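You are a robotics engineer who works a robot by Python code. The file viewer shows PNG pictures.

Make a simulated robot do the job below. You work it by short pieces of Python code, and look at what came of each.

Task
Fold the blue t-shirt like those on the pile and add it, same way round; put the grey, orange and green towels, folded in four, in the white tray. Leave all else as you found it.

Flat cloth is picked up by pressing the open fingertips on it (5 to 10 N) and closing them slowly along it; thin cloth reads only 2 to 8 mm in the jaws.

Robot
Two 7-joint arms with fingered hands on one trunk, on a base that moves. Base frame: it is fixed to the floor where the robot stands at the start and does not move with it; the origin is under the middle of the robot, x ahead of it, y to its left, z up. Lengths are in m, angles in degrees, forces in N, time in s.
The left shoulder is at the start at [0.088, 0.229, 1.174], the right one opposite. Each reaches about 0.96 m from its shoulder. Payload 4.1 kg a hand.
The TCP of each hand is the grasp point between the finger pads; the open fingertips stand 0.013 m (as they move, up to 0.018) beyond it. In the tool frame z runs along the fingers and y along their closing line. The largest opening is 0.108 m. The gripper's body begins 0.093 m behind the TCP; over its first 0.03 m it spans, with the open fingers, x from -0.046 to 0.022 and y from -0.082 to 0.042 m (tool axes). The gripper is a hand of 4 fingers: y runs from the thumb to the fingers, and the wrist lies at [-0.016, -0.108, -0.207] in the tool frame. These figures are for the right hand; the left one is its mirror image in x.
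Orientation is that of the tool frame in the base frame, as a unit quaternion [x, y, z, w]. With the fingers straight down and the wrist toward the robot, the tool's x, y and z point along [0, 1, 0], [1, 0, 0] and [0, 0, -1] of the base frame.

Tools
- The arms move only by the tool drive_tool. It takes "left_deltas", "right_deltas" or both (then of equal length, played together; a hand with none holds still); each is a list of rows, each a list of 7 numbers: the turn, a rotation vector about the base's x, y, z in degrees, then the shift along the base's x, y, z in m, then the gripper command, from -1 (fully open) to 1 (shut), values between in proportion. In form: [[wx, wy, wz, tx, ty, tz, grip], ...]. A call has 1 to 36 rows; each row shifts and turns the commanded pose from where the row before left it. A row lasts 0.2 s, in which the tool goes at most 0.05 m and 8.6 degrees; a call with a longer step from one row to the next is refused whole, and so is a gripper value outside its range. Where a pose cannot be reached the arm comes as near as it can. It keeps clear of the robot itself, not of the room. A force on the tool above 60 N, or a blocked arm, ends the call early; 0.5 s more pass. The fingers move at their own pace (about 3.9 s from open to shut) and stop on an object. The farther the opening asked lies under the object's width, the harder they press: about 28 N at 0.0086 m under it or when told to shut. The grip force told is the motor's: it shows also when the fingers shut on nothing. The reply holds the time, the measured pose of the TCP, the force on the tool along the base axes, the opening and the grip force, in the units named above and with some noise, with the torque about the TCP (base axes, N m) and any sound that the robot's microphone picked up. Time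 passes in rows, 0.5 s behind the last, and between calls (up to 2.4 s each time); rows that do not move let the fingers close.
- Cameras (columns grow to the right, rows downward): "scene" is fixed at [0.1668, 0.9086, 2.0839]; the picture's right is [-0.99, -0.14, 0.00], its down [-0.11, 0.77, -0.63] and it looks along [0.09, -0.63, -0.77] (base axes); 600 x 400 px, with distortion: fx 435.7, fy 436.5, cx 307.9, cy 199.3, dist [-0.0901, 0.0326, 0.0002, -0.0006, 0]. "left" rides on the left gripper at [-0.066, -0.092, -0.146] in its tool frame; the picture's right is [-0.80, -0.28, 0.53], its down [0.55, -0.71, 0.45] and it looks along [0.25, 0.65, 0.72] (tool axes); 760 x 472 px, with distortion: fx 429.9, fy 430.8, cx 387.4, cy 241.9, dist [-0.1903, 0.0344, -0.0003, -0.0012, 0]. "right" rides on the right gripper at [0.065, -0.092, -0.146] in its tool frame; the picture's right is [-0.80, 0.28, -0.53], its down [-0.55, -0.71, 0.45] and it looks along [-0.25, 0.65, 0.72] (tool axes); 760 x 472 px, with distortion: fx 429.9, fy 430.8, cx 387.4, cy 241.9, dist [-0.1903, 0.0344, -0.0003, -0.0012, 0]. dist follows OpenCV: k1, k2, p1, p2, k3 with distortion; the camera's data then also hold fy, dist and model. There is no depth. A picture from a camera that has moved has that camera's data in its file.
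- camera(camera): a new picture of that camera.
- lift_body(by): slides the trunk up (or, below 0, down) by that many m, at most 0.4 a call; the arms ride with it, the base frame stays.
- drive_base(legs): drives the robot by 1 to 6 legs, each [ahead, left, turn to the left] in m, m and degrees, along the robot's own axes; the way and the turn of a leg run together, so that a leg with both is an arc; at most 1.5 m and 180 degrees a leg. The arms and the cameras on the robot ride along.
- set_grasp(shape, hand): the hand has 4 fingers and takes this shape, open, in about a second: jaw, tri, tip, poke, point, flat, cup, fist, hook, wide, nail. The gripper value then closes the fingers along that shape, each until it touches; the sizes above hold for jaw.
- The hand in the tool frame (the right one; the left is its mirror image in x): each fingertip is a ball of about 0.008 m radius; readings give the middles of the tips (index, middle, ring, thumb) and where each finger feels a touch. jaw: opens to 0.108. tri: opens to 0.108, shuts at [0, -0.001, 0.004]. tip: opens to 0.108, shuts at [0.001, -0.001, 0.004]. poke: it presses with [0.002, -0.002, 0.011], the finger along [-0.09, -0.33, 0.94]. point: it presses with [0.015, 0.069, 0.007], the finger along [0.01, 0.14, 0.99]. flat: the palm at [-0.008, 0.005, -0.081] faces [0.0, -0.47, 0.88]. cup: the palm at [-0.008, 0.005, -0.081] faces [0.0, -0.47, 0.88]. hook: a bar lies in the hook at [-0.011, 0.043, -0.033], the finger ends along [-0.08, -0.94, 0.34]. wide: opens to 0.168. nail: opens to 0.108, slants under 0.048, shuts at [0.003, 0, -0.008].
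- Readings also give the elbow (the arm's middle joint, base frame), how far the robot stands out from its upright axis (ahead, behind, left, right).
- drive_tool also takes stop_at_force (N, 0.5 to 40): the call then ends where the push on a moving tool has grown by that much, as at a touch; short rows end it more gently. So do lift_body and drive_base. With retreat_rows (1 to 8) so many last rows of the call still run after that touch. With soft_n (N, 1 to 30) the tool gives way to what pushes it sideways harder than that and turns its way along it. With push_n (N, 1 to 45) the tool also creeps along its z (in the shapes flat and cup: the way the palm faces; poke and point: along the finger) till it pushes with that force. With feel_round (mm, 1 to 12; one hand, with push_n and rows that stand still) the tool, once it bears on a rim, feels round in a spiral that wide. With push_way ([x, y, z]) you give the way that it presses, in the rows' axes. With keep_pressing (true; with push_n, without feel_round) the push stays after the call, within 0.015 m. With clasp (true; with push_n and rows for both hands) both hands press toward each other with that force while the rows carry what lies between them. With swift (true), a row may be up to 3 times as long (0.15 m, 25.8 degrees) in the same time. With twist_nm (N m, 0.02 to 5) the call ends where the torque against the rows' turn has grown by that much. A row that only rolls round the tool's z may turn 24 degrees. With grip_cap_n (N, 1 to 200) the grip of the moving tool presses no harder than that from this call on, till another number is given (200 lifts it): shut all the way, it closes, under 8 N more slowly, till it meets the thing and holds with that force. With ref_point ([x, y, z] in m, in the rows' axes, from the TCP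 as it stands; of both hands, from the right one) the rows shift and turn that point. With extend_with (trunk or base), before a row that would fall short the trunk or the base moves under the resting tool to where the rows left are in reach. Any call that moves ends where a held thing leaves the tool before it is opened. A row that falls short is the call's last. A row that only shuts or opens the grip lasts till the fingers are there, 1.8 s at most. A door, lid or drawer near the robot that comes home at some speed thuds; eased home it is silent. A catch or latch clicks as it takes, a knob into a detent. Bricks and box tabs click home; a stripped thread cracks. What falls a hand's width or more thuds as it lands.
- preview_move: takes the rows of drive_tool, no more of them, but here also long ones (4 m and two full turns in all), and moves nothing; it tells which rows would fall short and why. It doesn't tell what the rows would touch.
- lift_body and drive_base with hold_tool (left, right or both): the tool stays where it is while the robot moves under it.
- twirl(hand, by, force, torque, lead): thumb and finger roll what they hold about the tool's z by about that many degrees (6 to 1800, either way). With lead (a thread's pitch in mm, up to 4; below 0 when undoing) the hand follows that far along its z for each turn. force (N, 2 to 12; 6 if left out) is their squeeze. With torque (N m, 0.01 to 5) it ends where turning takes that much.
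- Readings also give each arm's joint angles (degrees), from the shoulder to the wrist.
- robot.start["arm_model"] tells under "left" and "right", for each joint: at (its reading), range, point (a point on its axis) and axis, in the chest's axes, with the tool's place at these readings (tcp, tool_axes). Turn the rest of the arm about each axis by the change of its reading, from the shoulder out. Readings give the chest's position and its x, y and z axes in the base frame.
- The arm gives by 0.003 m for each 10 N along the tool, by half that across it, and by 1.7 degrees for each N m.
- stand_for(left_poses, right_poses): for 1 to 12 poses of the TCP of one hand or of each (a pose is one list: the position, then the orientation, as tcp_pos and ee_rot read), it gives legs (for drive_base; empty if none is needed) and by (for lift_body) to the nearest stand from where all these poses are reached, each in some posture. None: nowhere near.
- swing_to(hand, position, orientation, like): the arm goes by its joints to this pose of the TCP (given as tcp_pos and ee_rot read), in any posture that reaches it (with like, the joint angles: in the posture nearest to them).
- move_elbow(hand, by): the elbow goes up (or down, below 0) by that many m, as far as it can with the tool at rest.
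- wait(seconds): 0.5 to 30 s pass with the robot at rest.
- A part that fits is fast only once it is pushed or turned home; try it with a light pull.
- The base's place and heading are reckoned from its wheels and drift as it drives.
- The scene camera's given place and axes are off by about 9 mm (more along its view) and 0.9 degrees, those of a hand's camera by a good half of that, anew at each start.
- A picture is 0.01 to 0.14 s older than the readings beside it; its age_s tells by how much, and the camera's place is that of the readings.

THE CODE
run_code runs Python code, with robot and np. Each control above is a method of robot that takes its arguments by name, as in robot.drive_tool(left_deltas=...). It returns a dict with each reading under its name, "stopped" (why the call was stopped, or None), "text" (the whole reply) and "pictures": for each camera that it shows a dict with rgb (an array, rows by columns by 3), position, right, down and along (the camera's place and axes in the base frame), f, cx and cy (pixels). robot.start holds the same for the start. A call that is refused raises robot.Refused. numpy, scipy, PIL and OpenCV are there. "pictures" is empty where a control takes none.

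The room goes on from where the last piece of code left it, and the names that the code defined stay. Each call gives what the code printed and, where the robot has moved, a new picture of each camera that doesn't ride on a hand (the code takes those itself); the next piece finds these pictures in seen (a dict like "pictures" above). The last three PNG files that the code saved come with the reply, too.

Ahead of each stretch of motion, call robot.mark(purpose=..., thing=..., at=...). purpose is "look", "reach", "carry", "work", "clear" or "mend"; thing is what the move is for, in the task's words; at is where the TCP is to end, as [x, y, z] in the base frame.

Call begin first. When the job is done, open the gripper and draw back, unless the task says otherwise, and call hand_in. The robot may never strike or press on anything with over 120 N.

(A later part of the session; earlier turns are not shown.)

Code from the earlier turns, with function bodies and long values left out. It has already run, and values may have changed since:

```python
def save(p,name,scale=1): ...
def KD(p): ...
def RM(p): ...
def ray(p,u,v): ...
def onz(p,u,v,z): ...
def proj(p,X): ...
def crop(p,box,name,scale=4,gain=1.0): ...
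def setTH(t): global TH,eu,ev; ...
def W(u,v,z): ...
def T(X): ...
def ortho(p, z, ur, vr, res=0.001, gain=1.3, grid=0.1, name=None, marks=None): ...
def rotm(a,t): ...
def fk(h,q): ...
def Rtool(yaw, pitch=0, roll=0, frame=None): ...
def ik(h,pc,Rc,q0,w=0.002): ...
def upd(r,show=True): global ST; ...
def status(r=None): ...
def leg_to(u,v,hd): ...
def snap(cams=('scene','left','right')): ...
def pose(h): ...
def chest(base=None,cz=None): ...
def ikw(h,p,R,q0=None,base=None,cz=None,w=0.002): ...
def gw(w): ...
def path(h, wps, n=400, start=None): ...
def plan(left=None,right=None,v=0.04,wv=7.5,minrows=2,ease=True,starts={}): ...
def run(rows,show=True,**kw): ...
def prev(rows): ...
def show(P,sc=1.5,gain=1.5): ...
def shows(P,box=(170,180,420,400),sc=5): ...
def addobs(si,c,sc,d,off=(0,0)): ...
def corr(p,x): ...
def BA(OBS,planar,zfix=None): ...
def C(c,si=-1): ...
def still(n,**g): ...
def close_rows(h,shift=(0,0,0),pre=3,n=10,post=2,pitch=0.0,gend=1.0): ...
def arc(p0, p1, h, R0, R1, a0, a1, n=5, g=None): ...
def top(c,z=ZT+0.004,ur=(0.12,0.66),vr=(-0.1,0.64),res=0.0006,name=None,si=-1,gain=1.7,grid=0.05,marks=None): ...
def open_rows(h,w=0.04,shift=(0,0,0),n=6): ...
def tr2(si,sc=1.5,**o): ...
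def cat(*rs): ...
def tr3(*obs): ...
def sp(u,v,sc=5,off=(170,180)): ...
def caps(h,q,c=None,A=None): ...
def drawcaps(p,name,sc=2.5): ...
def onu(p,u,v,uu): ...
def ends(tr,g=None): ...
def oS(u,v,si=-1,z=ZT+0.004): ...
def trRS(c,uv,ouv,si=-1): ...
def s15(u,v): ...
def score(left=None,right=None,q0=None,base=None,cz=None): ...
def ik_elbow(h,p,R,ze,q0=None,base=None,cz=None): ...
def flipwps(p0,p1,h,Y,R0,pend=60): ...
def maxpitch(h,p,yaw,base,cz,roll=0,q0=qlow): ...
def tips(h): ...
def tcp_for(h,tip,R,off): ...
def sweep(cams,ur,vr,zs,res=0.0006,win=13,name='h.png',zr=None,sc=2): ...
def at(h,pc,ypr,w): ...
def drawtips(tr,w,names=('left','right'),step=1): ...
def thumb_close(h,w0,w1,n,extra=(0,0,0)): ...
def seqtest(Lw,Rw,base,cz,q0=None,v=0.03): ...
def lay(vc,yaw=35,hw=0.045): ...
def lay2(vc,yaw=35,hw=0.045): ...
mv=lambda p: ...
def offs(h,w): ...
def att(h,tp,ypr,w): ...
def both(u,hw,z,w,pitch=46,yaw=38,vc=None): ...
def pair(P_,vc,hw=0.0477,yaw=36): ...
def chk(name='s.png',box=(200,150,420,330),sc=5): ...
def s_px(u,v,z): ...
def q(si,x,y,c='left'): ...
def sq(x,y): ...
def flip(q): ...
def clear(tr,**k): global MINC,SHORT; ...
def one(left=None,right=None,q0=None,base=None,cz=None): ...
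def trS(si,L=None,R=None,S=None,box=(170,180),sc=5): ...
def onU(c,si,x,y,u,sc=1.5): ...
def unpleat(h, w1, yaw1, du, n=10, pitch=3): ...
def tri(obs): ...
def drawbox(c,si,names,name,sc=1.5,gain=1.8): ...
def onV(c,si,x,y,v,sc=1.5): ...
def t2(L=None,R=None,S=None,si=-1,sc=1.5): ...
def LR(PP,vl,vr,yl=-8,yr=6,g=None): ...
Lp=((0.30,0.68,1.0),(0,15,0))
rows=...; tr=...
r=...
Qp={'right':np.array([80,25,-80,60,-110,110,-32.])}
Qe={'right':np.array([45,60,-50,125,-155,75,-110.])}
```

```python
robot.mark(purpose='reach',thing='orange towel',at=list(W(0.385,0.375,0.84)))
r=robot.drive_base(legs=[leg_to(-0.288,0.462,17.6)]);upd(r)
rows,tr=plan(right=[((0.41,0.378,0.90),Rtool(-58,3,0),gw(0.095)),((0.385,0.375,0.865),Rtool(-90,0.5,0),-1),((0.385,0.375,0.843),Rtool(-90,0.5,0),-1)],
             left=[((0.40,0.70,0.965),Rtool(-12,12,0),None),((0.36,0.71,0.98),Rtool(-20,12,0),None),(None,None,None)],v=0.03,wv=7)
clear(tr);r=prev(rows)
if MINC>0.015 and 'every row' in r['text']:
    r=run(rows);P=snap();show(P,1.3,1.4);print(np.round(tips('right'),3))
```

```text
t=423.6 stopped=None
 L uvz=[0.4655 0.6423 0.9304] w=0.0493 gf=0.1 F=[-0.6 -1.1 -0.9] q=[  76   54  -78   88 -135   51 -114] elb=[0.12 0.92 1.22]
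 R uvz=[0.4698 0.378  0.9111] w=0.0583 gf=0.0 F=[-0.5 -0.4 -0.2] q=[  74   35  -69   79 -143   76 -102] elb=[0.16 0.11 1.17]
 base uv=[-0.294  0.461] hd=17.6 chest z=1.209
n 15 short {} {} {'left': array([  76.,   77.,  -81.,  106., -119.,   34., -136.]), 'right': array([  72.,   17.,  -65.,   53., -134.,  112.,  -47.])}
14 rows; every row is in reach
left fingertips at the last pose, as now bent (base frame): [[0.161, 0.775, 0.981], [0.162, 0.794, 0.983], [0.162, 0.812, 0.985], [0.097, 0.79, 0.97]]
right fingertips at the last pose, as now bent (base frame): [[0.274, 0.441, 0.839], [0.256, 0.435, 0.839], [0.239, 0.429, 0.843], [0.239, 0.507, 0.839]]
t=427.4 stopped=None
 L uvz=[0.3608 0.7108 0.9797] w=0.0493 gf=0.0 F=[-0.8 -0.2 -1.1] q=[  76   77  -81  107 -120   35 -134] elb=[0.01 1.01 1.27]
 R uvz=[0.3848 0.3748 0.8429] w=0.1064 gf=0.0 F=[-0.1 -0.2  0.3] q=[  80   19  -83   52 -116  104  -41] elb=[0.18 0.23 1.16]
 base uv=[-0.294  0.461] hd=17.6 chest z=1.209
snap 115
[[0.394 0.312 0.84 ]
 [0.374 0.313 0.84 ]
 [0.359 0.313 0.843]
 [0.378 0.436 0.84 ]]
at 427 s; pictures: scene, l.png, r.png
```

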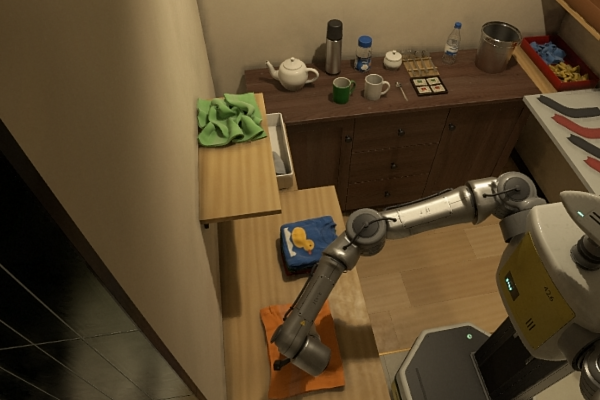

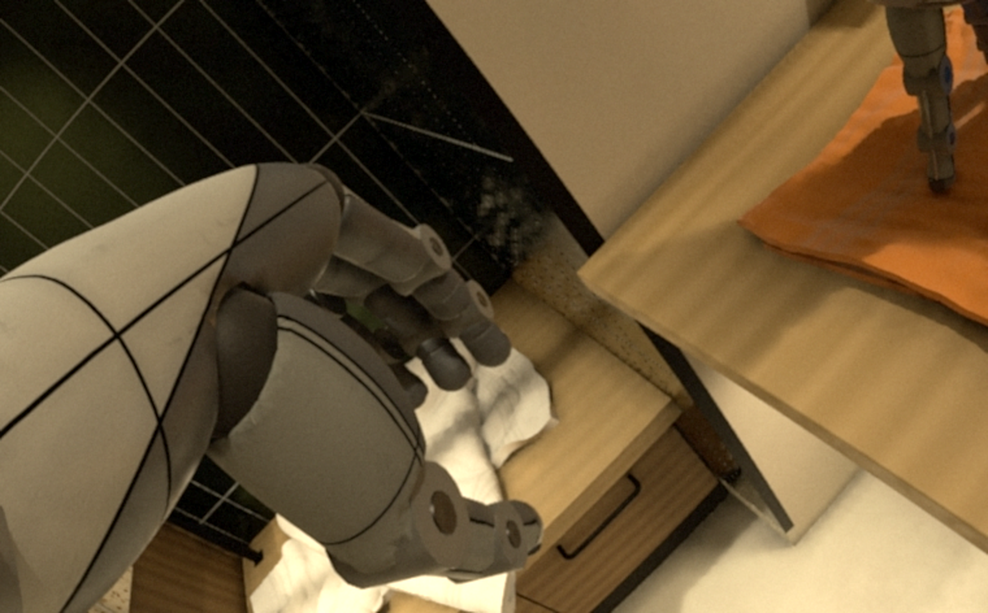

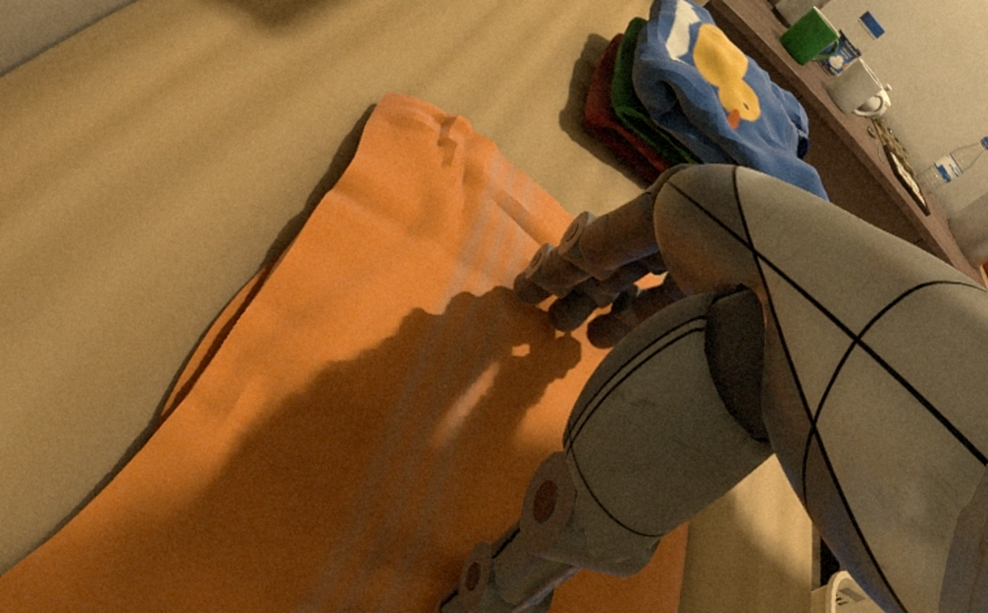

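```python
a=[T(onz(C('left',-1),x/1.3,y/1.3,0.824)).round(3) for x,y in((745,225),(830,262),(920,292),(985,320))]
b=[T(onz(C('right',-1),x/1.3,y/1.3,0.826)).round(3) for x,y in((390,95),(500,150),(560,205))]
print(a,b)
vc=(np.mean([x[1] for x in a[1:]])+np.mean([x[1] for x in b[1:]]))/2;print(vc)
top('scene',z=0.824,ur=(0.18,0.6),vr=(0.15,0.64))
```

```text
[array([0.49 , 0.51 , 0.824]), array([0.415, 0.514, 0.824]), array([0.355, 0.51 , 0.824]), array([0.315, 0.51 , 0.824])] [array([0.488, 0.25 , 0.826]), array([0.43 , 0.233, 0.826]), array([0.39 , 0.239, 0.826])]
0.37366666666666665
at 427 s; pictures: top_scene.png
```

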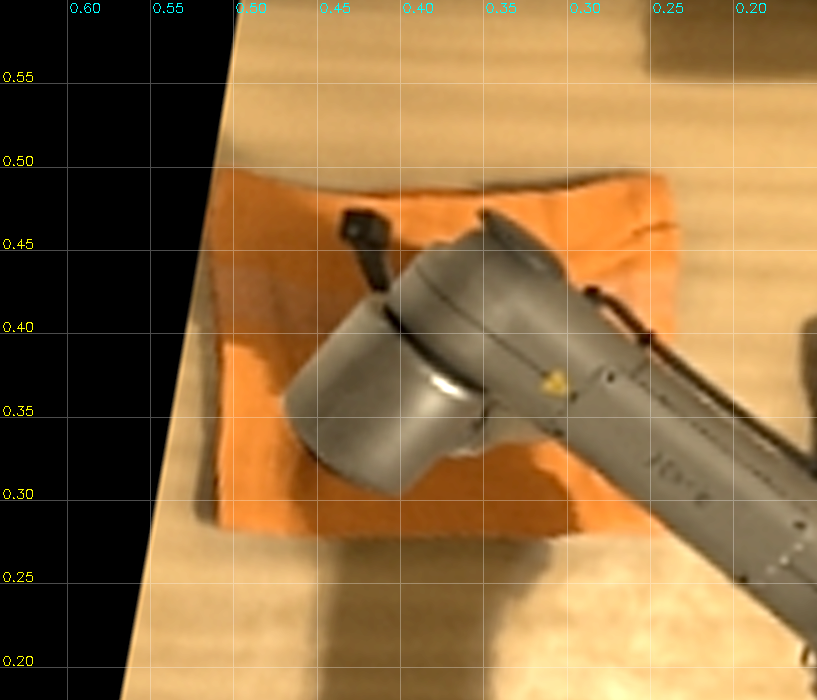

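```python
rows={'right_deltas':close_rows('right',pre=4,n=20,post=2)}
r=run(rows,push_n=10,grip_cap_n=15)
P=snap();show(P,1.3,1.4);top('scene',z=0.824,ur=(0.18,0.6),vr=(0.15,0.64))
```

```text
t=434.5 stopped=None
 L uvz=[0.3603 0.7107 0.9802] w=0.0493 gf=0.0 F=[-0.5 -0.3 -1.4] q=[  76   77  -81  106 -120   35 -134] elb=[0.01 1.01 1.27]
 R uvz=[0.3857 0.3736 0.8313] w=0.0245 gf=14.9 F=[ 0.7 -1.6 10.3] q=[  79   18  -84   50 -116  103  -42] elb=[0.18 0.23 1.15]
 base uv=[-0.294  0.461] hd=17.6 chest z=1.209
snap 116
at 435 s; pictures: scene, l.png, r.png, top_scene.png
```

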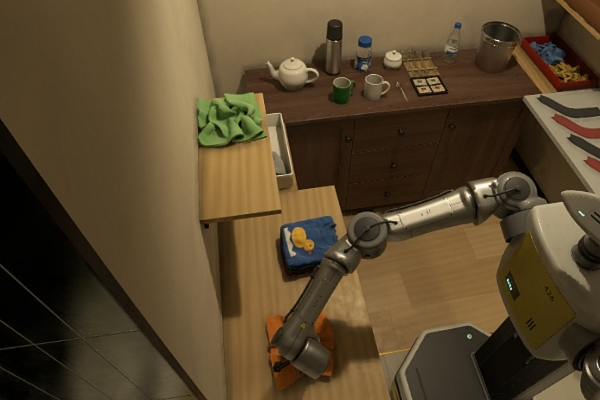

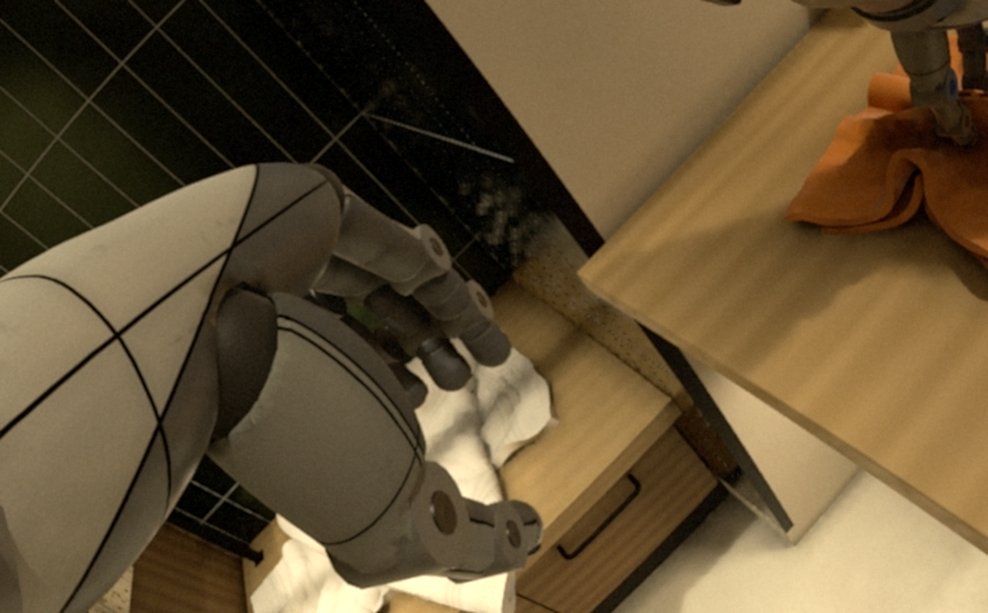

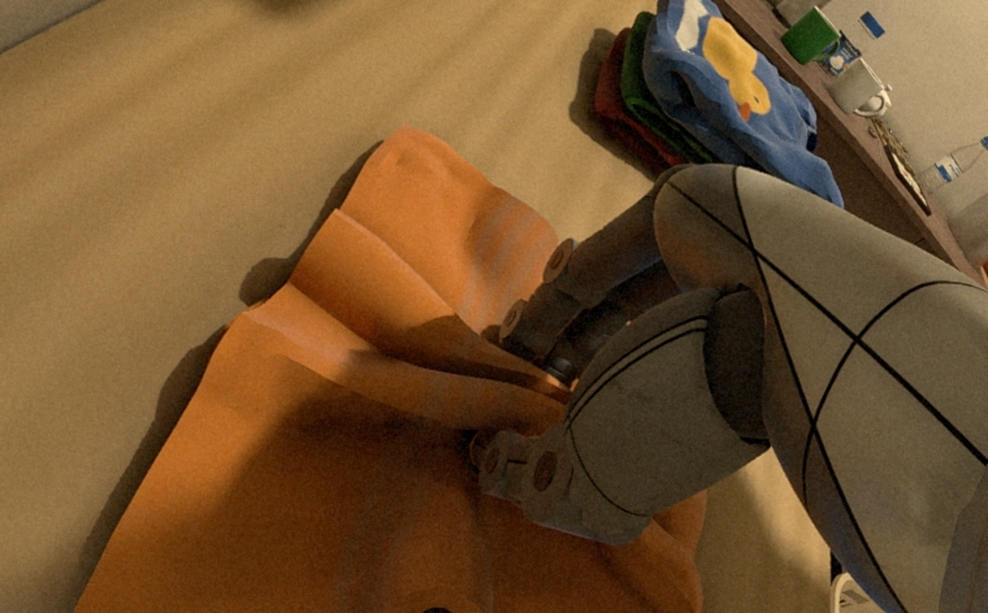

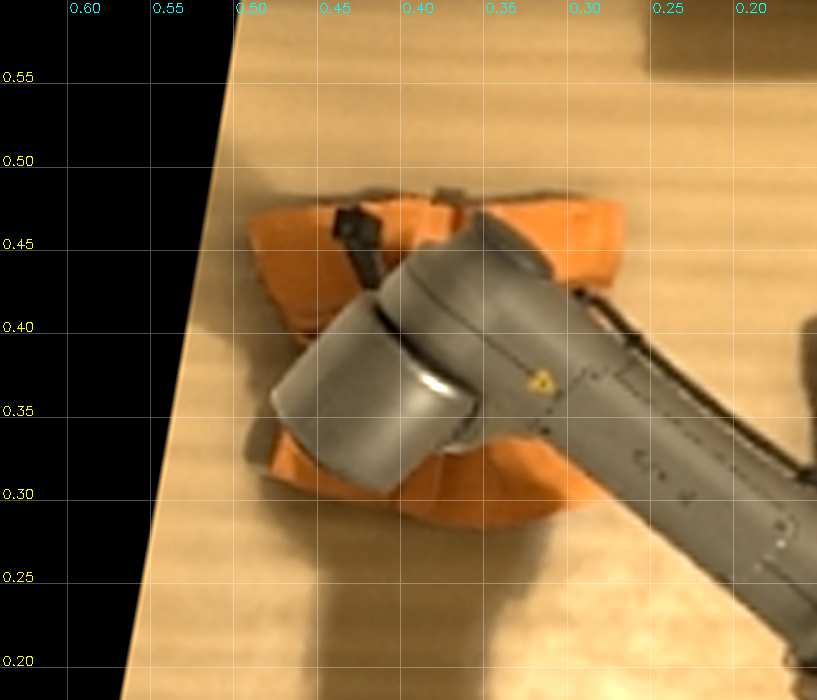

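```python
robot.mark(purpose='mend',thing='orange towel',at=list(pose('right')[0]))
n=17;g0=gw(0.024)
rows={'right_deltas':[[0,0,0,0,0,0.001 if i==0 else 0,g0+(-1-g0)*(i+1)/n] for i in range(n)]+[[0]*6+[-1]]*2}
r=run(rows)
P=snap();show(P,1.3,1.4);top('scene',z=0.824,ur=(0.18,0.6),vr=(0.15,0.64))
```

```text
t=439.4 stopped=None
 L uvz=[0.3604 0.7107 0.9801] w=0.0493 gf=0.1 F=[-0.3  0.  -2. ] q=[  76   77  -81  106 -120   35 -134] elb=[0.01 1.01 1.27]
 R uvz=[0.3853 0.374  0.8311] w=0.0997 gf=0.1 F=[0.4 0.1 5.5] q=[  79   18  -84   50 -116  104  -42] elb=[0.18 0.24 1.15]
 base uv=[-0.294  0.461] hd=17.6 chest z=1.209
snap 117
at 440 s; pictures: scene, l.png, r.png, top_scene.png
```

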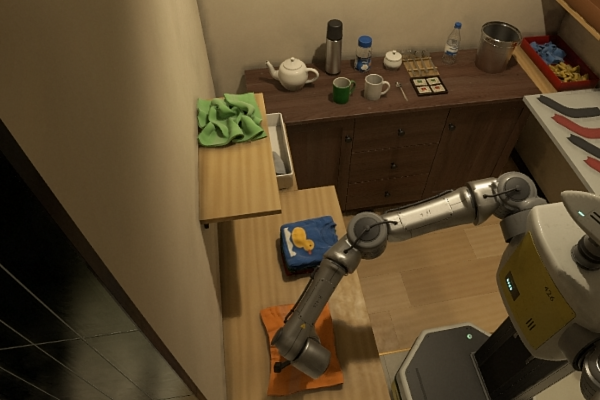

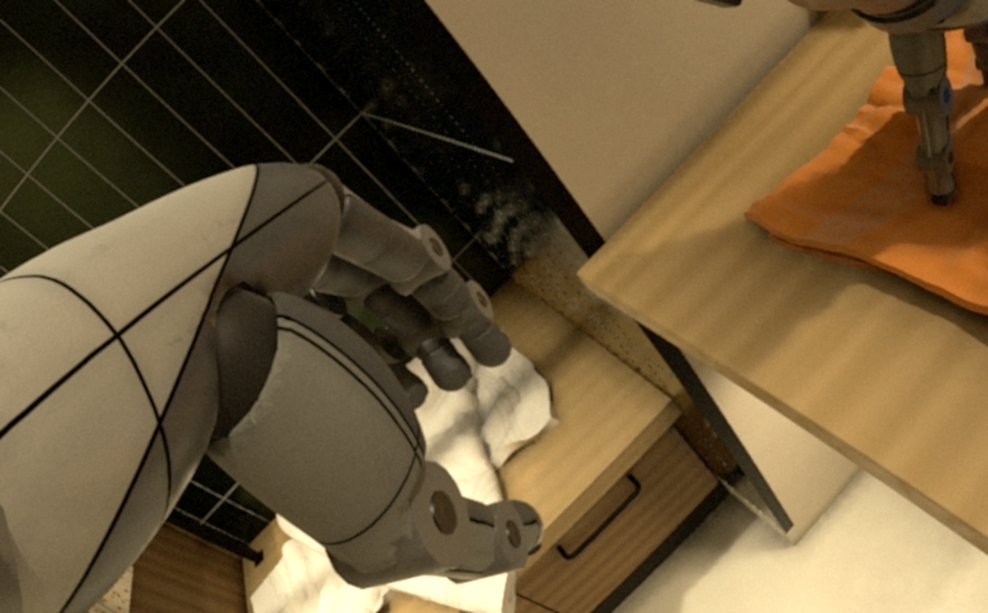

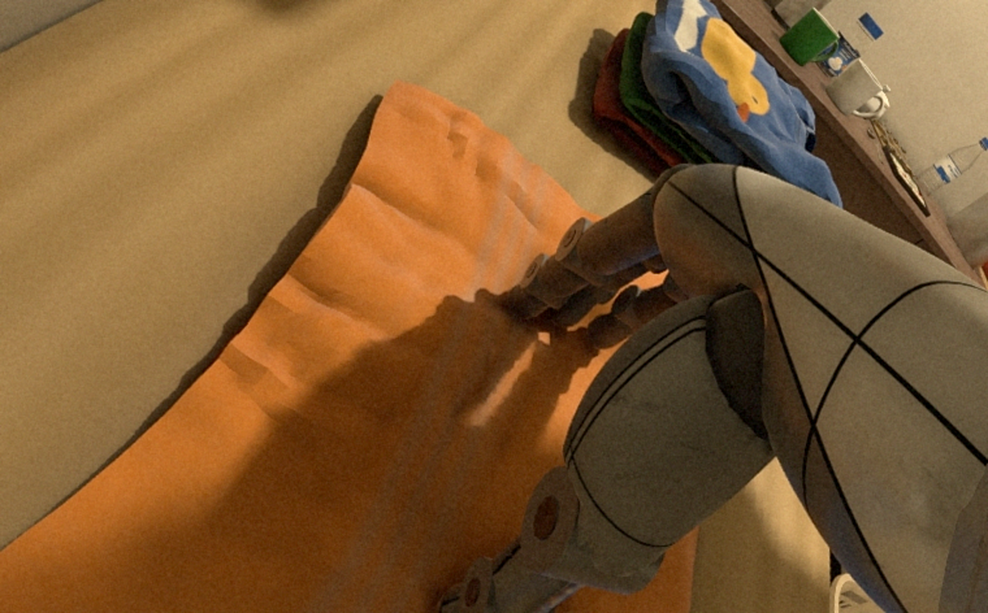

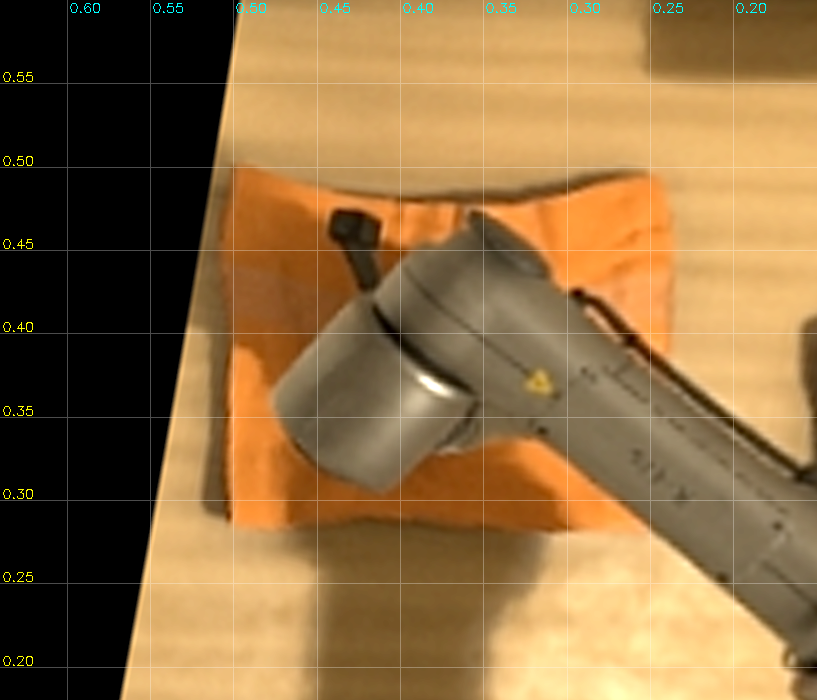

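```python
robot.mark(purpose='work',thing='orange towel',at=list(W(0.266,0.385,0.831)))
z=T(pose('right')[0])[2]
rows,tr=plan(right=[((0.35,0.378,z),Rtool(-45,0.5,0),None),((0.31,0.382,z),Rtool(-5,0.5,0),None),((0.266,0.385,z),Rtool(2,0.5,0),None)],v=0.014,wv=5)
clear(tr);r=prev(rows)
if MINC>0.015 and 'every row' in r['text']:
    r=run(rows,push_n=5.5,push_way=[0,0,-1])
    P=snap();show(P,1.3,1.4);top('scene',z=0.824,ur=(0.06,0.5),vr=(0.1,0.64))
```

```text
n 23 short {} {} {'right': array([  83.,   42.,  -98.,  111., -140.,   67.,  -78.])}
22 rows; every row is in reach
right fingertips at the last pose, as now bent (base frame): [[0.186, 0.474, 0.822], [0.201, 0.46, 0.824], [0.205, 0.442, 0.827], [0.084, 0.421, 0.826]]
t=444.6 stopped=None
 L uvz=[0.3606 0.7107 0.9799] w=0.0493 gf=0.0 F=[ 0.   0.  -2.1] q=[  76   77  -81  106 -120   35 -134] elb=[0.01 1.01 1.27]
 R uvz=[0.2677 0.385  0.8326] w=0.0992 gf=0.1 F=[3.6 0.9 5.9] q=[  83   42  -98  111 -140   68  -77] elb=[0.16 0.09 1.22]
 base uv=[-0.294  0.461] hd=17.6 chest z=1.209
snap 118
at 445 s; pictures: scene, l.png, r.png, top_scene.png
```

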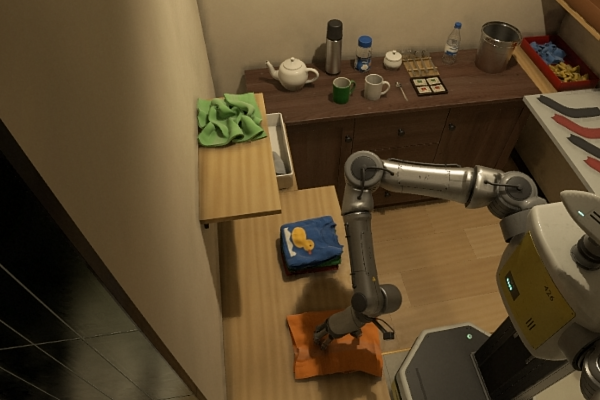

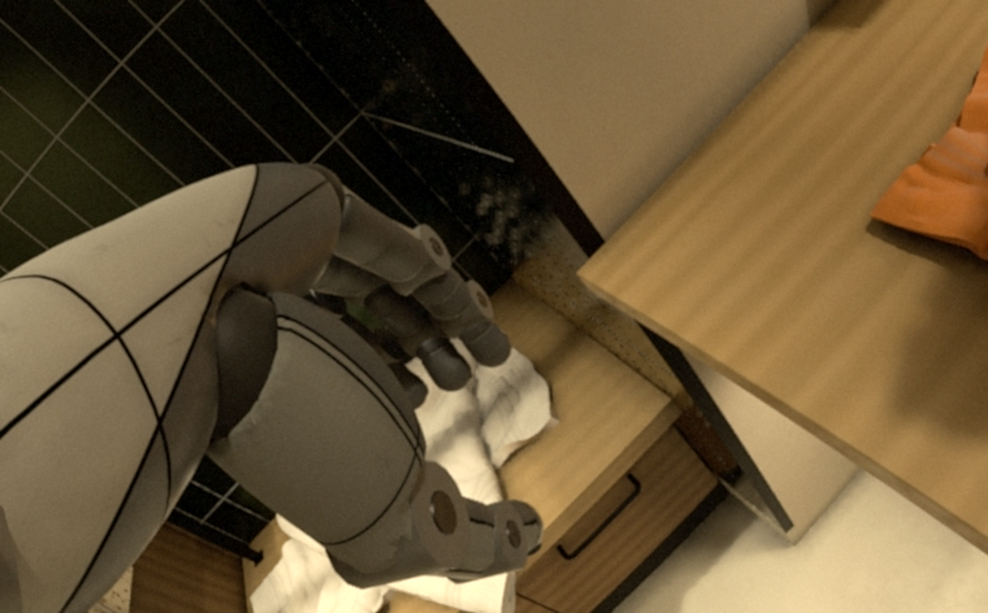

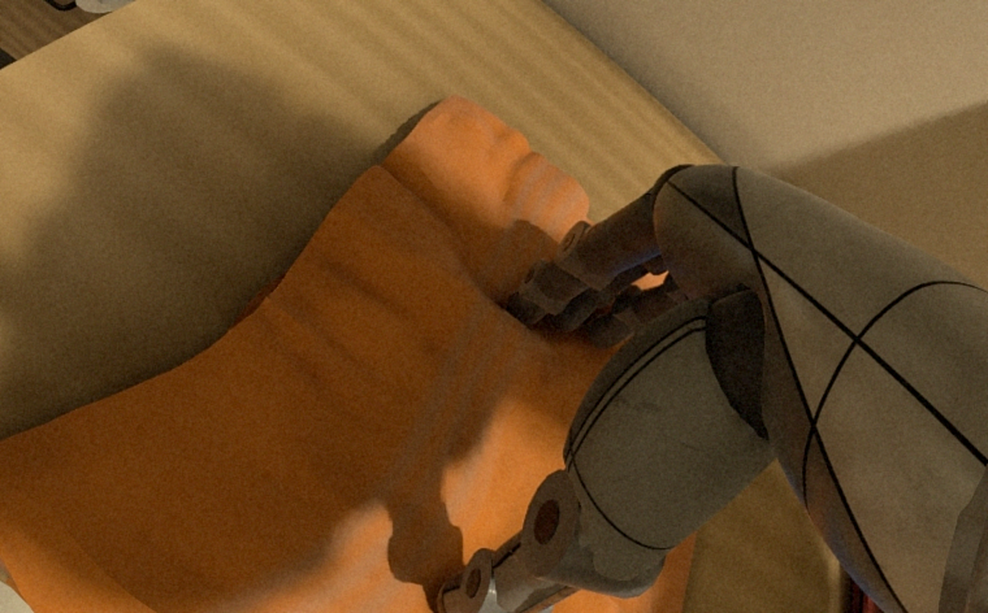

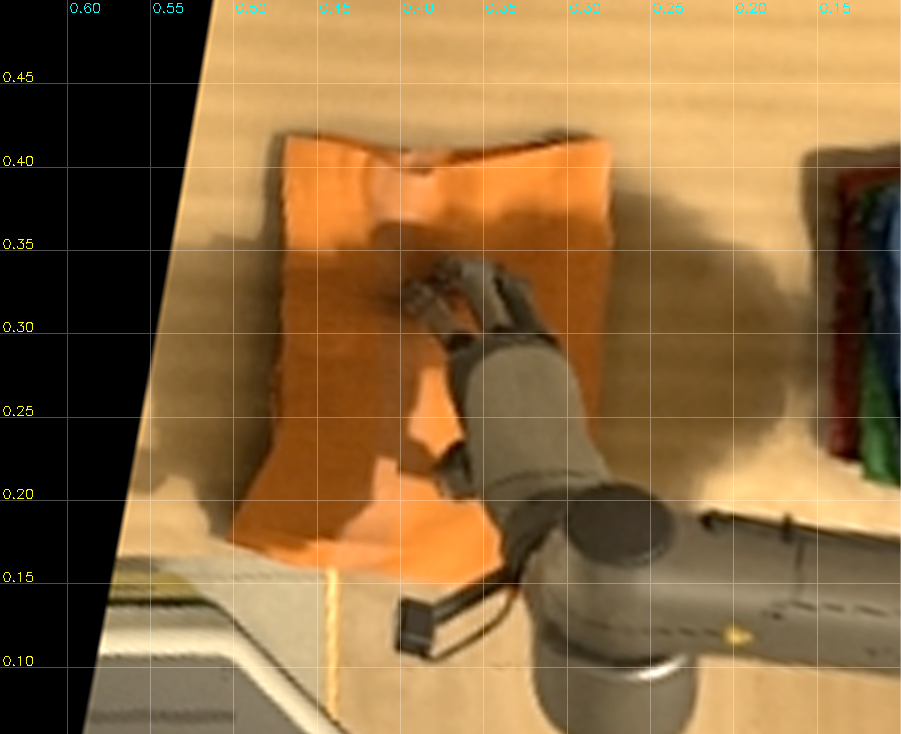

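```python
robot.mark(purpose='reach',thing='orange towel',at=list(W(0.15,0.31,0.87)))
rows,tr=plan(right=[((0.266,0.385,0.86),Rtool(3,3,0),gw(0.095)),((0.262,0.383,0.885),Rtool(8,10,0),gw(0.085))],v=0.02,wv=5)
clear(tr);r=prev(rows)
if MINC>0.015 and 'every row' in r['text']:
    r=run(rows,show=False)
    r=robot.drive_base(legs=[leg_to(-0.395,0.385,17.6)]);upd(r)
    g=gw(0.068)
    rows,tr=plan(right=[((0.15,0.305,0.872),Rtool(18,38,0),g)],left=[((0.19,0.54,0.93),Rtool(-20,28,0),g),((0.15,0.47,0.872),Rtool(-19,38,0),g)],v=0.03,wv=5)
    clear(tr);r=prev(rows)
    if MINC>0.015 and 'every row' in r['text']:
        r=run(rows);P=snap();show(P,1.5,1.4);top('scene',z=0.824,ur=(0.06,0.5),vr=(0.1,0.64))
```

```text
n 6 short {} {} {'right': array([  86.,   47.,  -98.,  122., -149.,   71.,  -75.])}
5 rows; every row is in reach
right fingertips at the last pose, as now bent (base frame): [[0.176, 0.474, 0.884], [0.192, 0.462, 0.888], [0.2, 0.446, 0.891], [0.085, 0.413, 0.871]]
t=448.5 stopped=None
 L uvz=[0.2629 0.6336 0.9793] w=0.0493 gf=0.1 F=[-1.8  0.  -0.8] q=[  76   77  -81  106 -120   35 -134] elb=[-0.08  0.94  1.27]
 R uvz=[0.1618 0.3066 0.8818] w=0.0862 gf=0.1 F=[-0.3  0.3 -0.1] q=[  86   47  -98  122 -148   70  -76] elb=[ 0.05 -0.01  1.25]
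 base uv=[-0.392  0.387] hd=17.7 chest z=1.209
n 11 short {'right': ((0.011), (6.3), 10), 'left': ((0.004), (3.8), 10)} {} {'left': array([   0.,   22.,  -15.,  126., -163.,   43., -171.]), 'right': array([ 110.,   -1., -146.,  126., -163.,   99.,   -6.])}
10 rows; left hand would fall short: row 9 (row 9: joint 5, 7 at its end (1 is at the shoulder); short by 0.013 m and 2.0 degrees; another posture of the arm reaches the last pose; with extend_with the robot looks for a place from which the rows are in reach)
right hand would fall short: row 6 (row 6: joint 3, 5 at its end (1 is at the shoulder); short by 0.003 m and 4.0 degrees; another posture of the arm reaches the last pose; with extend_with the robot looks for a place from which the rows are in reach)
left fingertips at the last pose, as now bent (base frame): [[0.029, 0.483, 0.888], [0.029, 0.502, 0.89], [0.028, 0.52, 0.892], [-0.023, 0.496, 0.85]]
right fingertips at the last pose, as now bent (base frame): [[0.08, 0.367, 0.9], [0.09, 0.352, 0.9], [0.099, 0.337, 0.903], [0.023, 0.309, 0.839]]
at 448 s; pictures: scene
```

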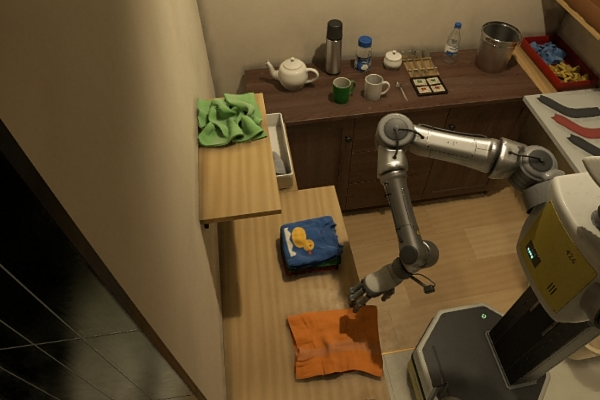

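```python
P=snap();top('scene',z=0.824,ur=(0.06,0.5),vr=(0.1,0.64))
for cz in(1.209,1.12,1.05,0.98):
  for y,p in((20,38),(28,38),(20,30)):
    print(cz,y,p,end=' ');one(left=((0.125,0.455,0.81),(-y,p,0)),right=((0.125,0.315,0.81),(y,p,0)),cz=cz,q0={'left':np.array([60,50,-60,130,-160,80,-100.]),'right':np.array([60,50,-60,130,-160,80,-100.])})
  print(cz,'end',end=' ');one(left=((0.385,0.455,0.85),(-20,3,0)),right=((0.385,0.315,0.85),(20,3,0)),cz=cz)
```

```text
snap 119
1.209 20 38 n 1 short {'left': ((0.007), (6.1), 0), 'right': ((0.007), (5.9), 0)} {} {'left': array([  -4.,   24.,  -20.,  120., -163.,   32., -171.]), 'right': array([  -4.,   24.,  -20.,  119., -163.,   31., -171.])}
1.209 28 38 n 1 short {} {} {'left': array([  -2.,   28.,  -23.,  119., -163.,   29., -171.]), 'right': array([  -2.,   28.,  -23.,  119., -163.,   29., -171.])}
1.209 20 30 n 1 short {'left': ((0.006), (4.9), 0), 'right': ((0.005), (4.7), 0)} {} {'left': array([  -1.,   23.,  -19.,  122., -163.,   45., -171.]), 'right': array([  -1.,   23.,  -19.,  122., -163.,   45., -171.])}
1.209 end n 1 short {} {'arms': ((0.042), 'cam', 'cam', 0)} {'left': array([  77.,   36.,  -85.,   63., -111.,   37., -145.]), 'right': array([  76.,   36.,  -85.,   62., -111.,   37., -146.])}
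1.12 20 38 n 1 short {'left': ((0.005), (4.3), 0), 'right': ((0.005), (4.1), 0)} {} {'left': array([  -0.,   21.,  -15.,  132., -163.,   49., -171.]), 'right': array([  -0.,   21.,  -15.,  132., -163.,   49., -171.])}
1.12 28 38 n 1 short {} {} {'left': array([   4.,   30.,  -20.,  131., -163.,   46., -165.]), 'right': array([   4.,   30.,  -20.,  131., -163.,   46., -164.])}
1.12 20 30 n 1 short {'left': ((0.004), (3.2), 0), 'right': ((0.004), (2.9), 0)} {} {'left': array([   4.,   19.,  -14.,  133., -163.,   63., -171.]), 'right': array([   4.,   19.,  -14.,  133., -163.,   63., -171.])}
1.12 end n 1 short {} {'arms': ((0.042), 'cam', 'cam', 0)} {'left': array([  81.,   41.,  -80.,   68., -108.,   45., -147.]), 'right': array([  81.,   41.,  -80.,   68., -108.,   45., -147.])}
1.05 20 38 n 1 short {'left': ((0.004), (2.7), 0), 'right': ((0.003), (2.4), 0)} {} {'left': array([   6.,   18.,  -11.,  140., -163.,   65., -171.]), 'right': array([   6.,   18.,  -11.,  139., -163.,   64., -171.])}
1.05 28 38 n 1 short {} {} {'left': array([  16.,   38.,  -22.,  139., -163.,   59., -150.]), 'right': array([  17.,   39.,  -23.,  139., -163.,   58., -149.])}
1.05 20 30 n 1 short {'left': ((0.002), (1.6), 0)} {} {'left': array([  11.,   15.,  -10.,  140., -163.,   78., -171.]), 'right': array([  11.,   15.,  -10.,  140., -163.,   78., -171.])}
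1.05 end n 1 short {} {'arms': ((0.042), 'cam', 'cam', 0)} {'left': array([  86.,   43.,  -78.,   70., -104.,   50., -149.]), 'right': array([  84.,   43.,  -75.,   70., -106.,   52., -150.])}
0.98 20 38 n 1 short {'left': ((0.009), (2.0), 0), 'right': ((0.009), (1.9), 0)} {('left', 'table'): ((0.058), 'palm', 0), ('right', 'table'): ((0.058), 'palm', 0)} {'left': array([  17.,   14.,   -6.,  143., -162.,   80., -171.]), 'right': array([  16.,   14.,   -6.,  143., -161.,   80., -171.])}
0.98 28 38 n 1 short {} {} {'left': array([  26.,   39.,  -18.,  143., -156.,   71., -147.]), 'right': array([  27.,   41.,  -20.,  143., -156.,   70., -144.])}
0.98 20 30 n 1 short {} {} {'left': array([  35.,   36.,  -22.,  143., -157.,   90., -140.]), 'right': array([  34.,   35.,  -21.,  143., -157.,   90., -141.])}
0.98 end n 1 short {} {'arms': ((0.042), 'cam', 'cam', 0)} {'left': array([  91.,   45.,  -76.,   69., -100.,   56., -152.]), 'right': array([  88.,   44.,  -71.,   69., -103.,   58., -153.])}
at 448 s; pictures: top_scene.png
```

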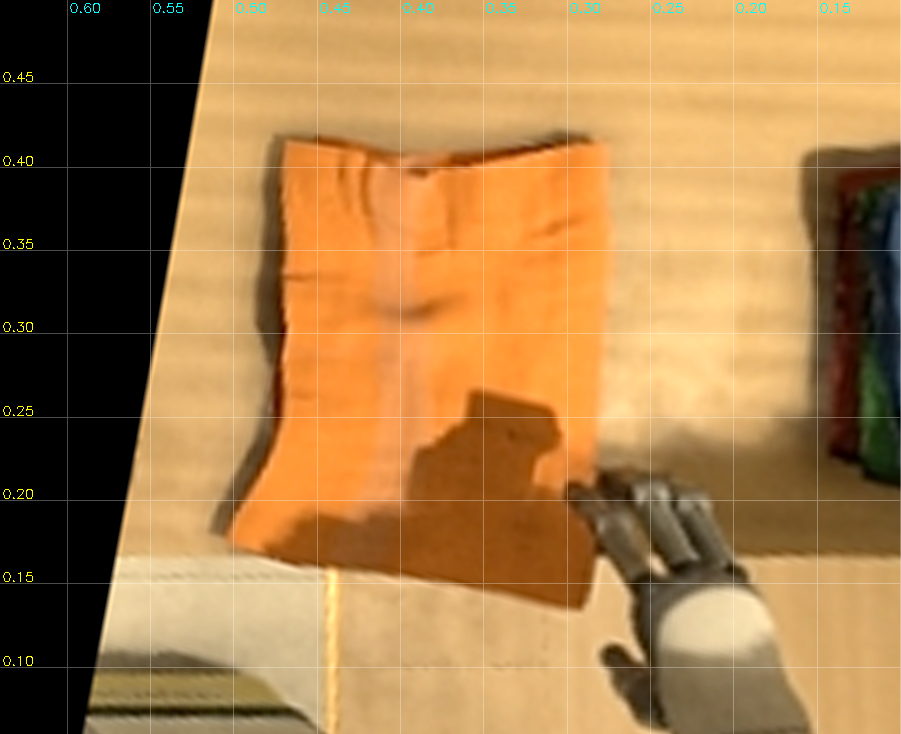

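```python
w=0.068;g=gw(w)
def cand(Y,PT,show_=True):
    pl,tl=at('left',(0.195,0.462,0.842),(-Y,PT,0),w);pr,trr=at('right',(0.173,0.322,0.842),(Y,PT,0),w)
    Lw=[((0.19,0.55,0.935),Rtool(-Y+4,24,0),g),(pl+[-0.012,0.008,0.035],Rtool(-Y,PT-3,0),g),(pl,Rtool(-Y,PT,0),g)]
    Rw=[((0.15,0.305,0.88),Rtool(Y-8,20,0),g),(pr+[-0.008,-0.003,0.035],Rtool(Y,PT-3,0),g),(pr,Rtool(Y,PT,0),g)]
    r0,tr=plan(left=Lw,right=Rw,v=0.025,wv=4)
    r1,tr1=plan(left=[(pl+[-0.035,0,-0.012],None,g)],right=[(pr+[-0.013,0,-0.012],None,g)],starts=ends(tr,g),v=0.02)
    clear(tr);r=prev(cat(r0,r1));return r0,r,tl,trr
for Y,PT in((28,34),(32,36),(36,38)):
    print(Y,PT);rows,r,tl,trr=cand(Y,PT)
print(tl.round(3),trr.round(3))
```

```text
28 34
n 14 short {} {('left', 'table'): ((0.054), 'palm', 13)} {'left': array([   8.,   36.,  -26.,  118., -163.,   35., -160.]), 'right': array([   4.,   31.,  -24.,  120., -163.,   37., -165.])}
15 rows; every row is in reach
left fingertips at the last pose, as now bent (base frame): [[0.004, 0.48, 0.824], [0.007, 0.499, 0.826], [0.009, 0.517, 0.828], [-0.048, 0.502, 0.79]]
right fingertips at the last pose, as now bent (base frame): [[0.054, 0.366, 0.835], [0.067, 0.353, 0.835], [0.078, 0.34, 0.839], [0.005, 0.297, 0.78]]
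32 36
n 14 short {} {('left', 'table'): ((0.051), 'palm', 13)} {'left': array([  11.,   42.,  -32.,  116., -163.,   28., -154.]), 'right': array([   8.,   39.,  -30.,  119., -163.,   30., -159.])}
15 rows; every row is in reach
left fingertips at the last pose, as now bent (base frame): [[0.003, 0.481, 0.824], [0.008, 0.499, 0.826], [0.011, 0.517, 0.828], [-0.046, 0.506, 0.787]]
right fingertips at the last pose, as now bent (base frame): [[0.053, 0.366, 0.835], [0.067, 0.354, 0.835], [0.079, 0.341, 0.839], [0.011, 0.295, 0.777]]
36 38
n 15 short {} {('left', 'table'): ((0.048), 'palm', 14), ('right', 'table'): ((0.057), 'palm', 14)} {'left': array([  15.,   47.,  -36.,  114., -163.,   21., -150.]), 'right': array([  11.,   44.,  -35.,  117., -163.,   23., -154.])}
16 rows; every row is in reach
left fingertips at the last pose, as now bent (base frame): [[0.003, 0.482, 0.824], [0.009, 0.5, 0.825], [0.013, 0.517, 0.827], [-0.043, 0.51, 0.785]]
right fingertips at the last pose, as now bent (base frame): [[0.052, 0.366, 0.835], [0.066, 0.355, 0.835], [0.08, 0.343, 0.839], [0.016, 0.293, 0.774]]
[[0.19  0.454 0.842]
 [0.2   0.47  0.842]
 [0.209 0.485 0.845]
 [0.143 0.504 0.792]] [[0.168 0.33  0.842]
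 [0.178 0.314 0.842]
 [0.187 0.299 0.845]
 [0.121 0.28  0.792]]
at 448 s; pictures: scene
```

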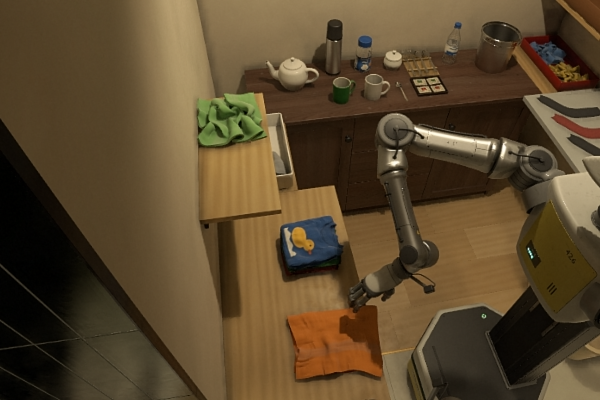

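```python
Y,PT=29,35
rows,r,tl,trr=cand(Y,PT)
if MINC>0.015 and 'every row' in r['text']:
    r=run(rows);P=snap();show(P,1.5,1.6);print(np.round(tips('left'),3),np.round(tips('right'),3))
```

```text
n 14 short {} {('left', 'table'): ((0.053), 'palm', 13)} {'left': array([   8.,   37.,  -27.,  117., -163.,   33., -159.]), 'right': array([   4.,   33.,  -25.,  120., -163.,   35., -164.])}
15 rows; every row is in reach
left fingertips at the last pose, as now bent (base frame): [[0.003, 0.48, 0.824], [0.007, 0.499, 0.826], [0.009, 0.517, 0.828], [-0.047, 0.503, 0.788]]
right fingertips at the last pose, as now bent (base frame): [[0.054, 0.366, 0.835], [0.067, 0.354, 0.835], [0.079, 0.34, 0.839], [0.007, 0.297, 0.778]]
t=452.3 stopped=None
 L uvz=[0.163  0.4785 0.8221] w=0.0680 gf=0.0 F=[-3.  -0.1 -1.3] q=[   8   38  -28  118 -164   33 -158] elb=[-0.24  0.84  0.9 ]
 R uvz=[0.1406 0.3054 0.8217] w=0.0697 gf=0.1 F=[-0.2 -1.1  1.2] q=[   4   34  -26  120 -164   35 -162] elb=[-0.26 -0.05  0.89]
 base uv=[-0.392  0.387] hd=17.7 chest z=1.209
snap 120
[[0.19  0.453 0.842]
 [0.199 0.468 0.843]
 [0.207 0.485 0.846]
 [0.136 0.497 0.796]] [[0.169 0.33  0.841]
 [0.177 0.314 0.842]
 [0.184 0.298 0.846]
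 [0.115 0.286 0.795]]
at 452 s; pictures: scene, l.png, r.png
```

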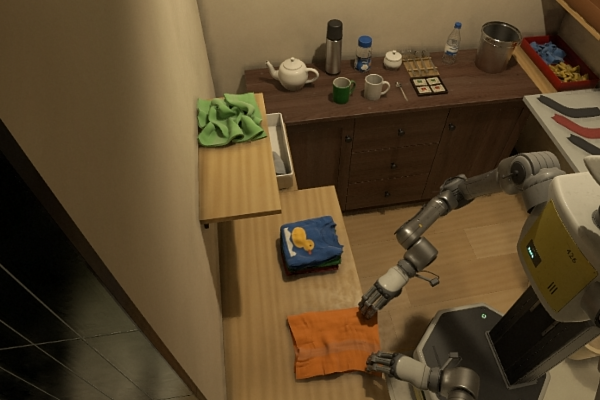

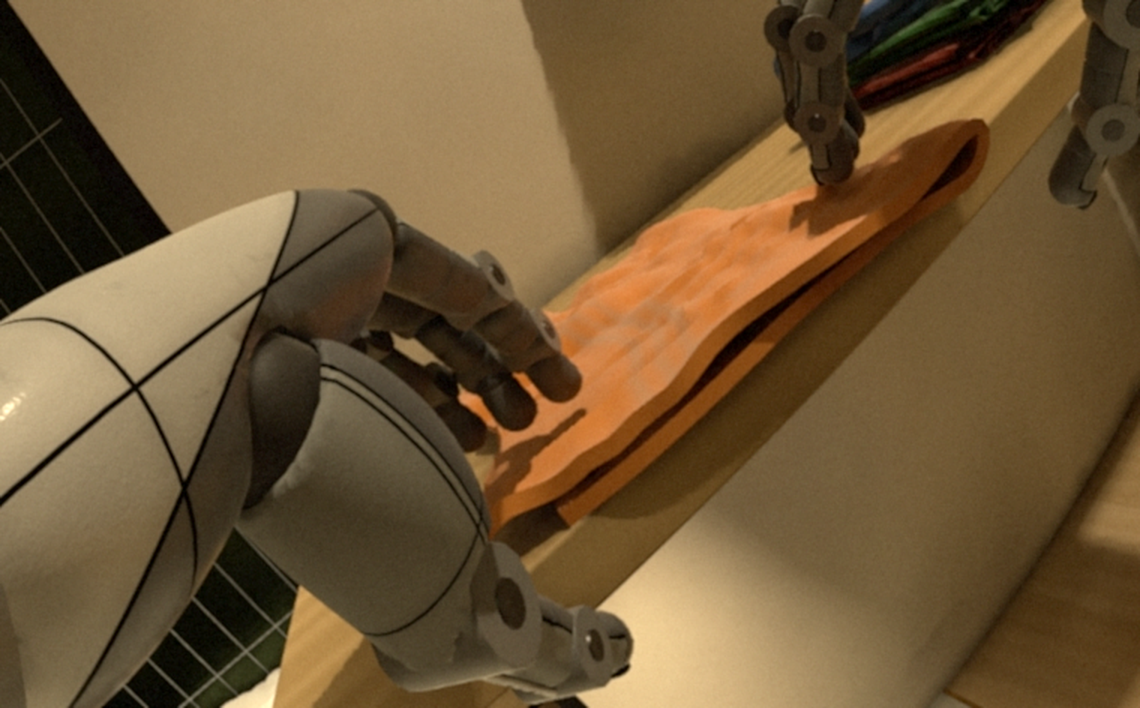

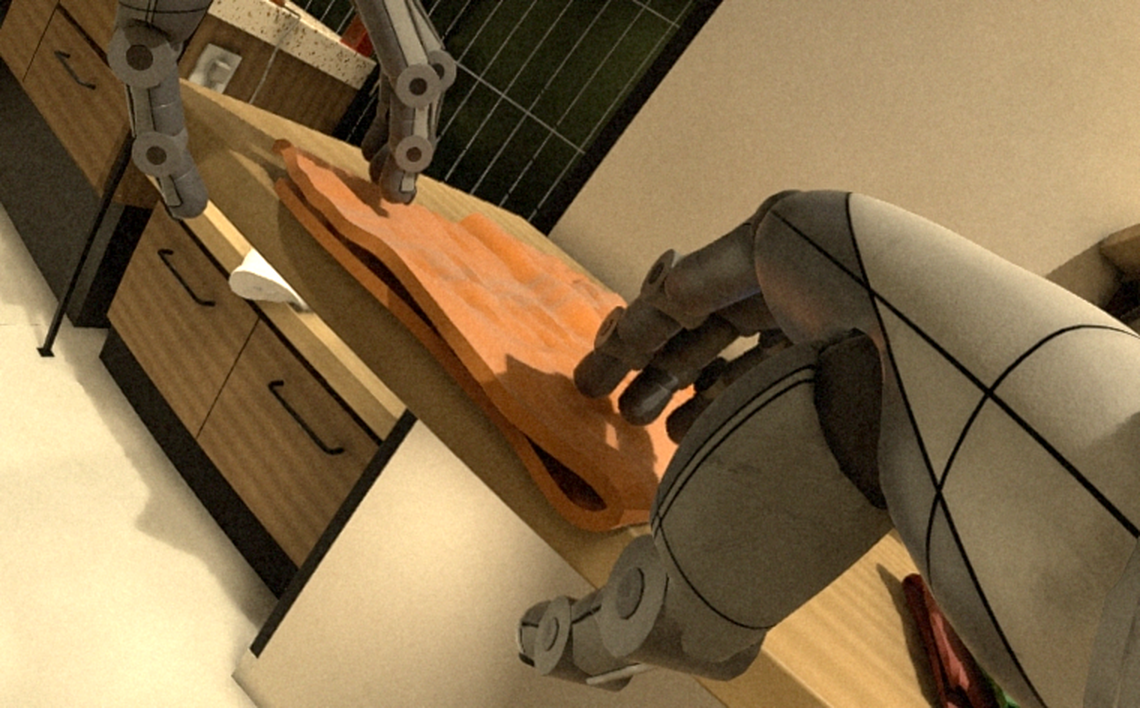

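```python
print('botL',t2((560,512),(280,186)),'topL',T(onz(C('right',-1),283/1.5,146/1.5,0.826)).round(3))
print('fold R',t2((985,135),(612,515)))
print('table edge',[T(onz(C('left',-1),x/1.5,y/1.5,0.813)).round(3) for x,y in((530,560),(1085,20))])
```

```text
botL (array([0.165, 0.484, 0.816]), [0.0025, 0.0025]) topL [0.168 0.498 0.826]
fold R (array([0.134, 0.296, 0.822]), [0.0006, 0.0006])
table edge [array([0.167, 0.499, 0.813]), array([0.16 , 0.131, 0.813])]
at 452 s; pictures: none, as the robot has not moved
```

```python
dl=W(0,-0.002,-0.0033);dr=W(0,0,-0.0033)
rows={'left_deltas':[[0,0,0]+list(dl)+[g]]*3+[[0]*6+[g]]*4,'right_deltas':[[0,0,0]+list(dr)+[g]]*3+[[0]*6+[g]]*4}
r=run(rows,push_n=5,push_way=[0,0,-1]);tl,trr=np.array(tips('left')),np.array(tips('right'));print(tl.round(4),trr.round(4))
if not r['stopped'] and tl[:2,2].mean()<0.833 and trr[:2,2].mean()<0.834:
    pl=T(pose('left')[0]);pr=T(pose('right')[0])
    rows,tr=plan(left=[(pl+[0.162-tl[:2,0].mean(),0,0],Rtool(-Y,PT,0),None)],right=[(pr+[0.160-trr[:2,0].mean(),0,0],Rtool(Y,PT,0),None)],v=0.008,wv=3)
    r=prev(rows)
    if 'every row' in r['text']:
        r=run(rows);print(np.round(tips('left'),3),np.round(tips('right'),3))
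P=snap();show(P,1.5,1.6)
```

```text
t=454.2 stopped=None
 L uvz=[0.163  0.4731 0.8061] w=0.0688 gf=0.0 F=[-2.4  0.3  5.6] q=[   7   36  -28  115 -165   30 -159] elb=[-0.24  0.84  0.9 ]
 R uvz=[0.1406 0.3056 0.8123] w=0.0697 gf=0.0 F=[ 1.3 -0.8  2.9] q=[   4   34  -27  119 -164   33 -162] elb=[-0.26 -0.05  0.89]
 base uv=[-0.392  0.387] hd=17.7 chest z=1.209
[[0.1917 0.4473 0.828 ]
 [0.1997 0.464  0.8274]
 [0.2067 0.4797 0.8308]
 [0.1364 0.4917 0.7796]] [[0.1693 0.33   0.8315]
 [0.1775 0.3141 0.833 ]
 [0.1838 0.2986 0.837 ]
 [0.1151 0.2862 0.7853]]
6 rows; every row is in reach
left fingertips at the last pose, as now bent (base frame): [[0.015, 0.474, 0.823], [0.018, 0.492, 0.822], [0.02, 0.51, 0.825], [-0.052, 0.5, 0.776]]
right fingertips at the last pose, as now bent (base frame): [[0.048, 0.361, 0.831], [0.062, 0.349, 0.833], [0.072, 0.336, 0.836], [0.01, 0.303, 0.786]]
t=455.9 stopped=None
 L uvz=[0.1299 0.4726 0.8068] w=0.0686 gf=0.0 F=[ 1.4 -0.8  7. ] q=[   1   34  -25  119 -164   32 -164] elb=[-0.28  0.83  0.88]
 R uvz=[0.1276 0.3051 0.8124] w=0.0697 gf=0.1 F=[2.1 0.3 0.6] q=[   2   33  -25  120 -164   33 -165] elb=[-0.28 -0.05  0.88]
 base uv=[-0.392  0.387] hd=17.7 chest z=1.209
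[[0.157 0.447 0.827]
 [0.167 0.462 0.827]
 [0.174 0.48  0.831]
 [0.103 0.491 0.78 ]] [[0.156 0.33  0.832]
 [0.164 0.314 0.833]
 [0.171 0.298 0.837]
 [0.102 0.286 0.785]]
snap 121
at 456 s; pictures: scene, l.png, r.png
```

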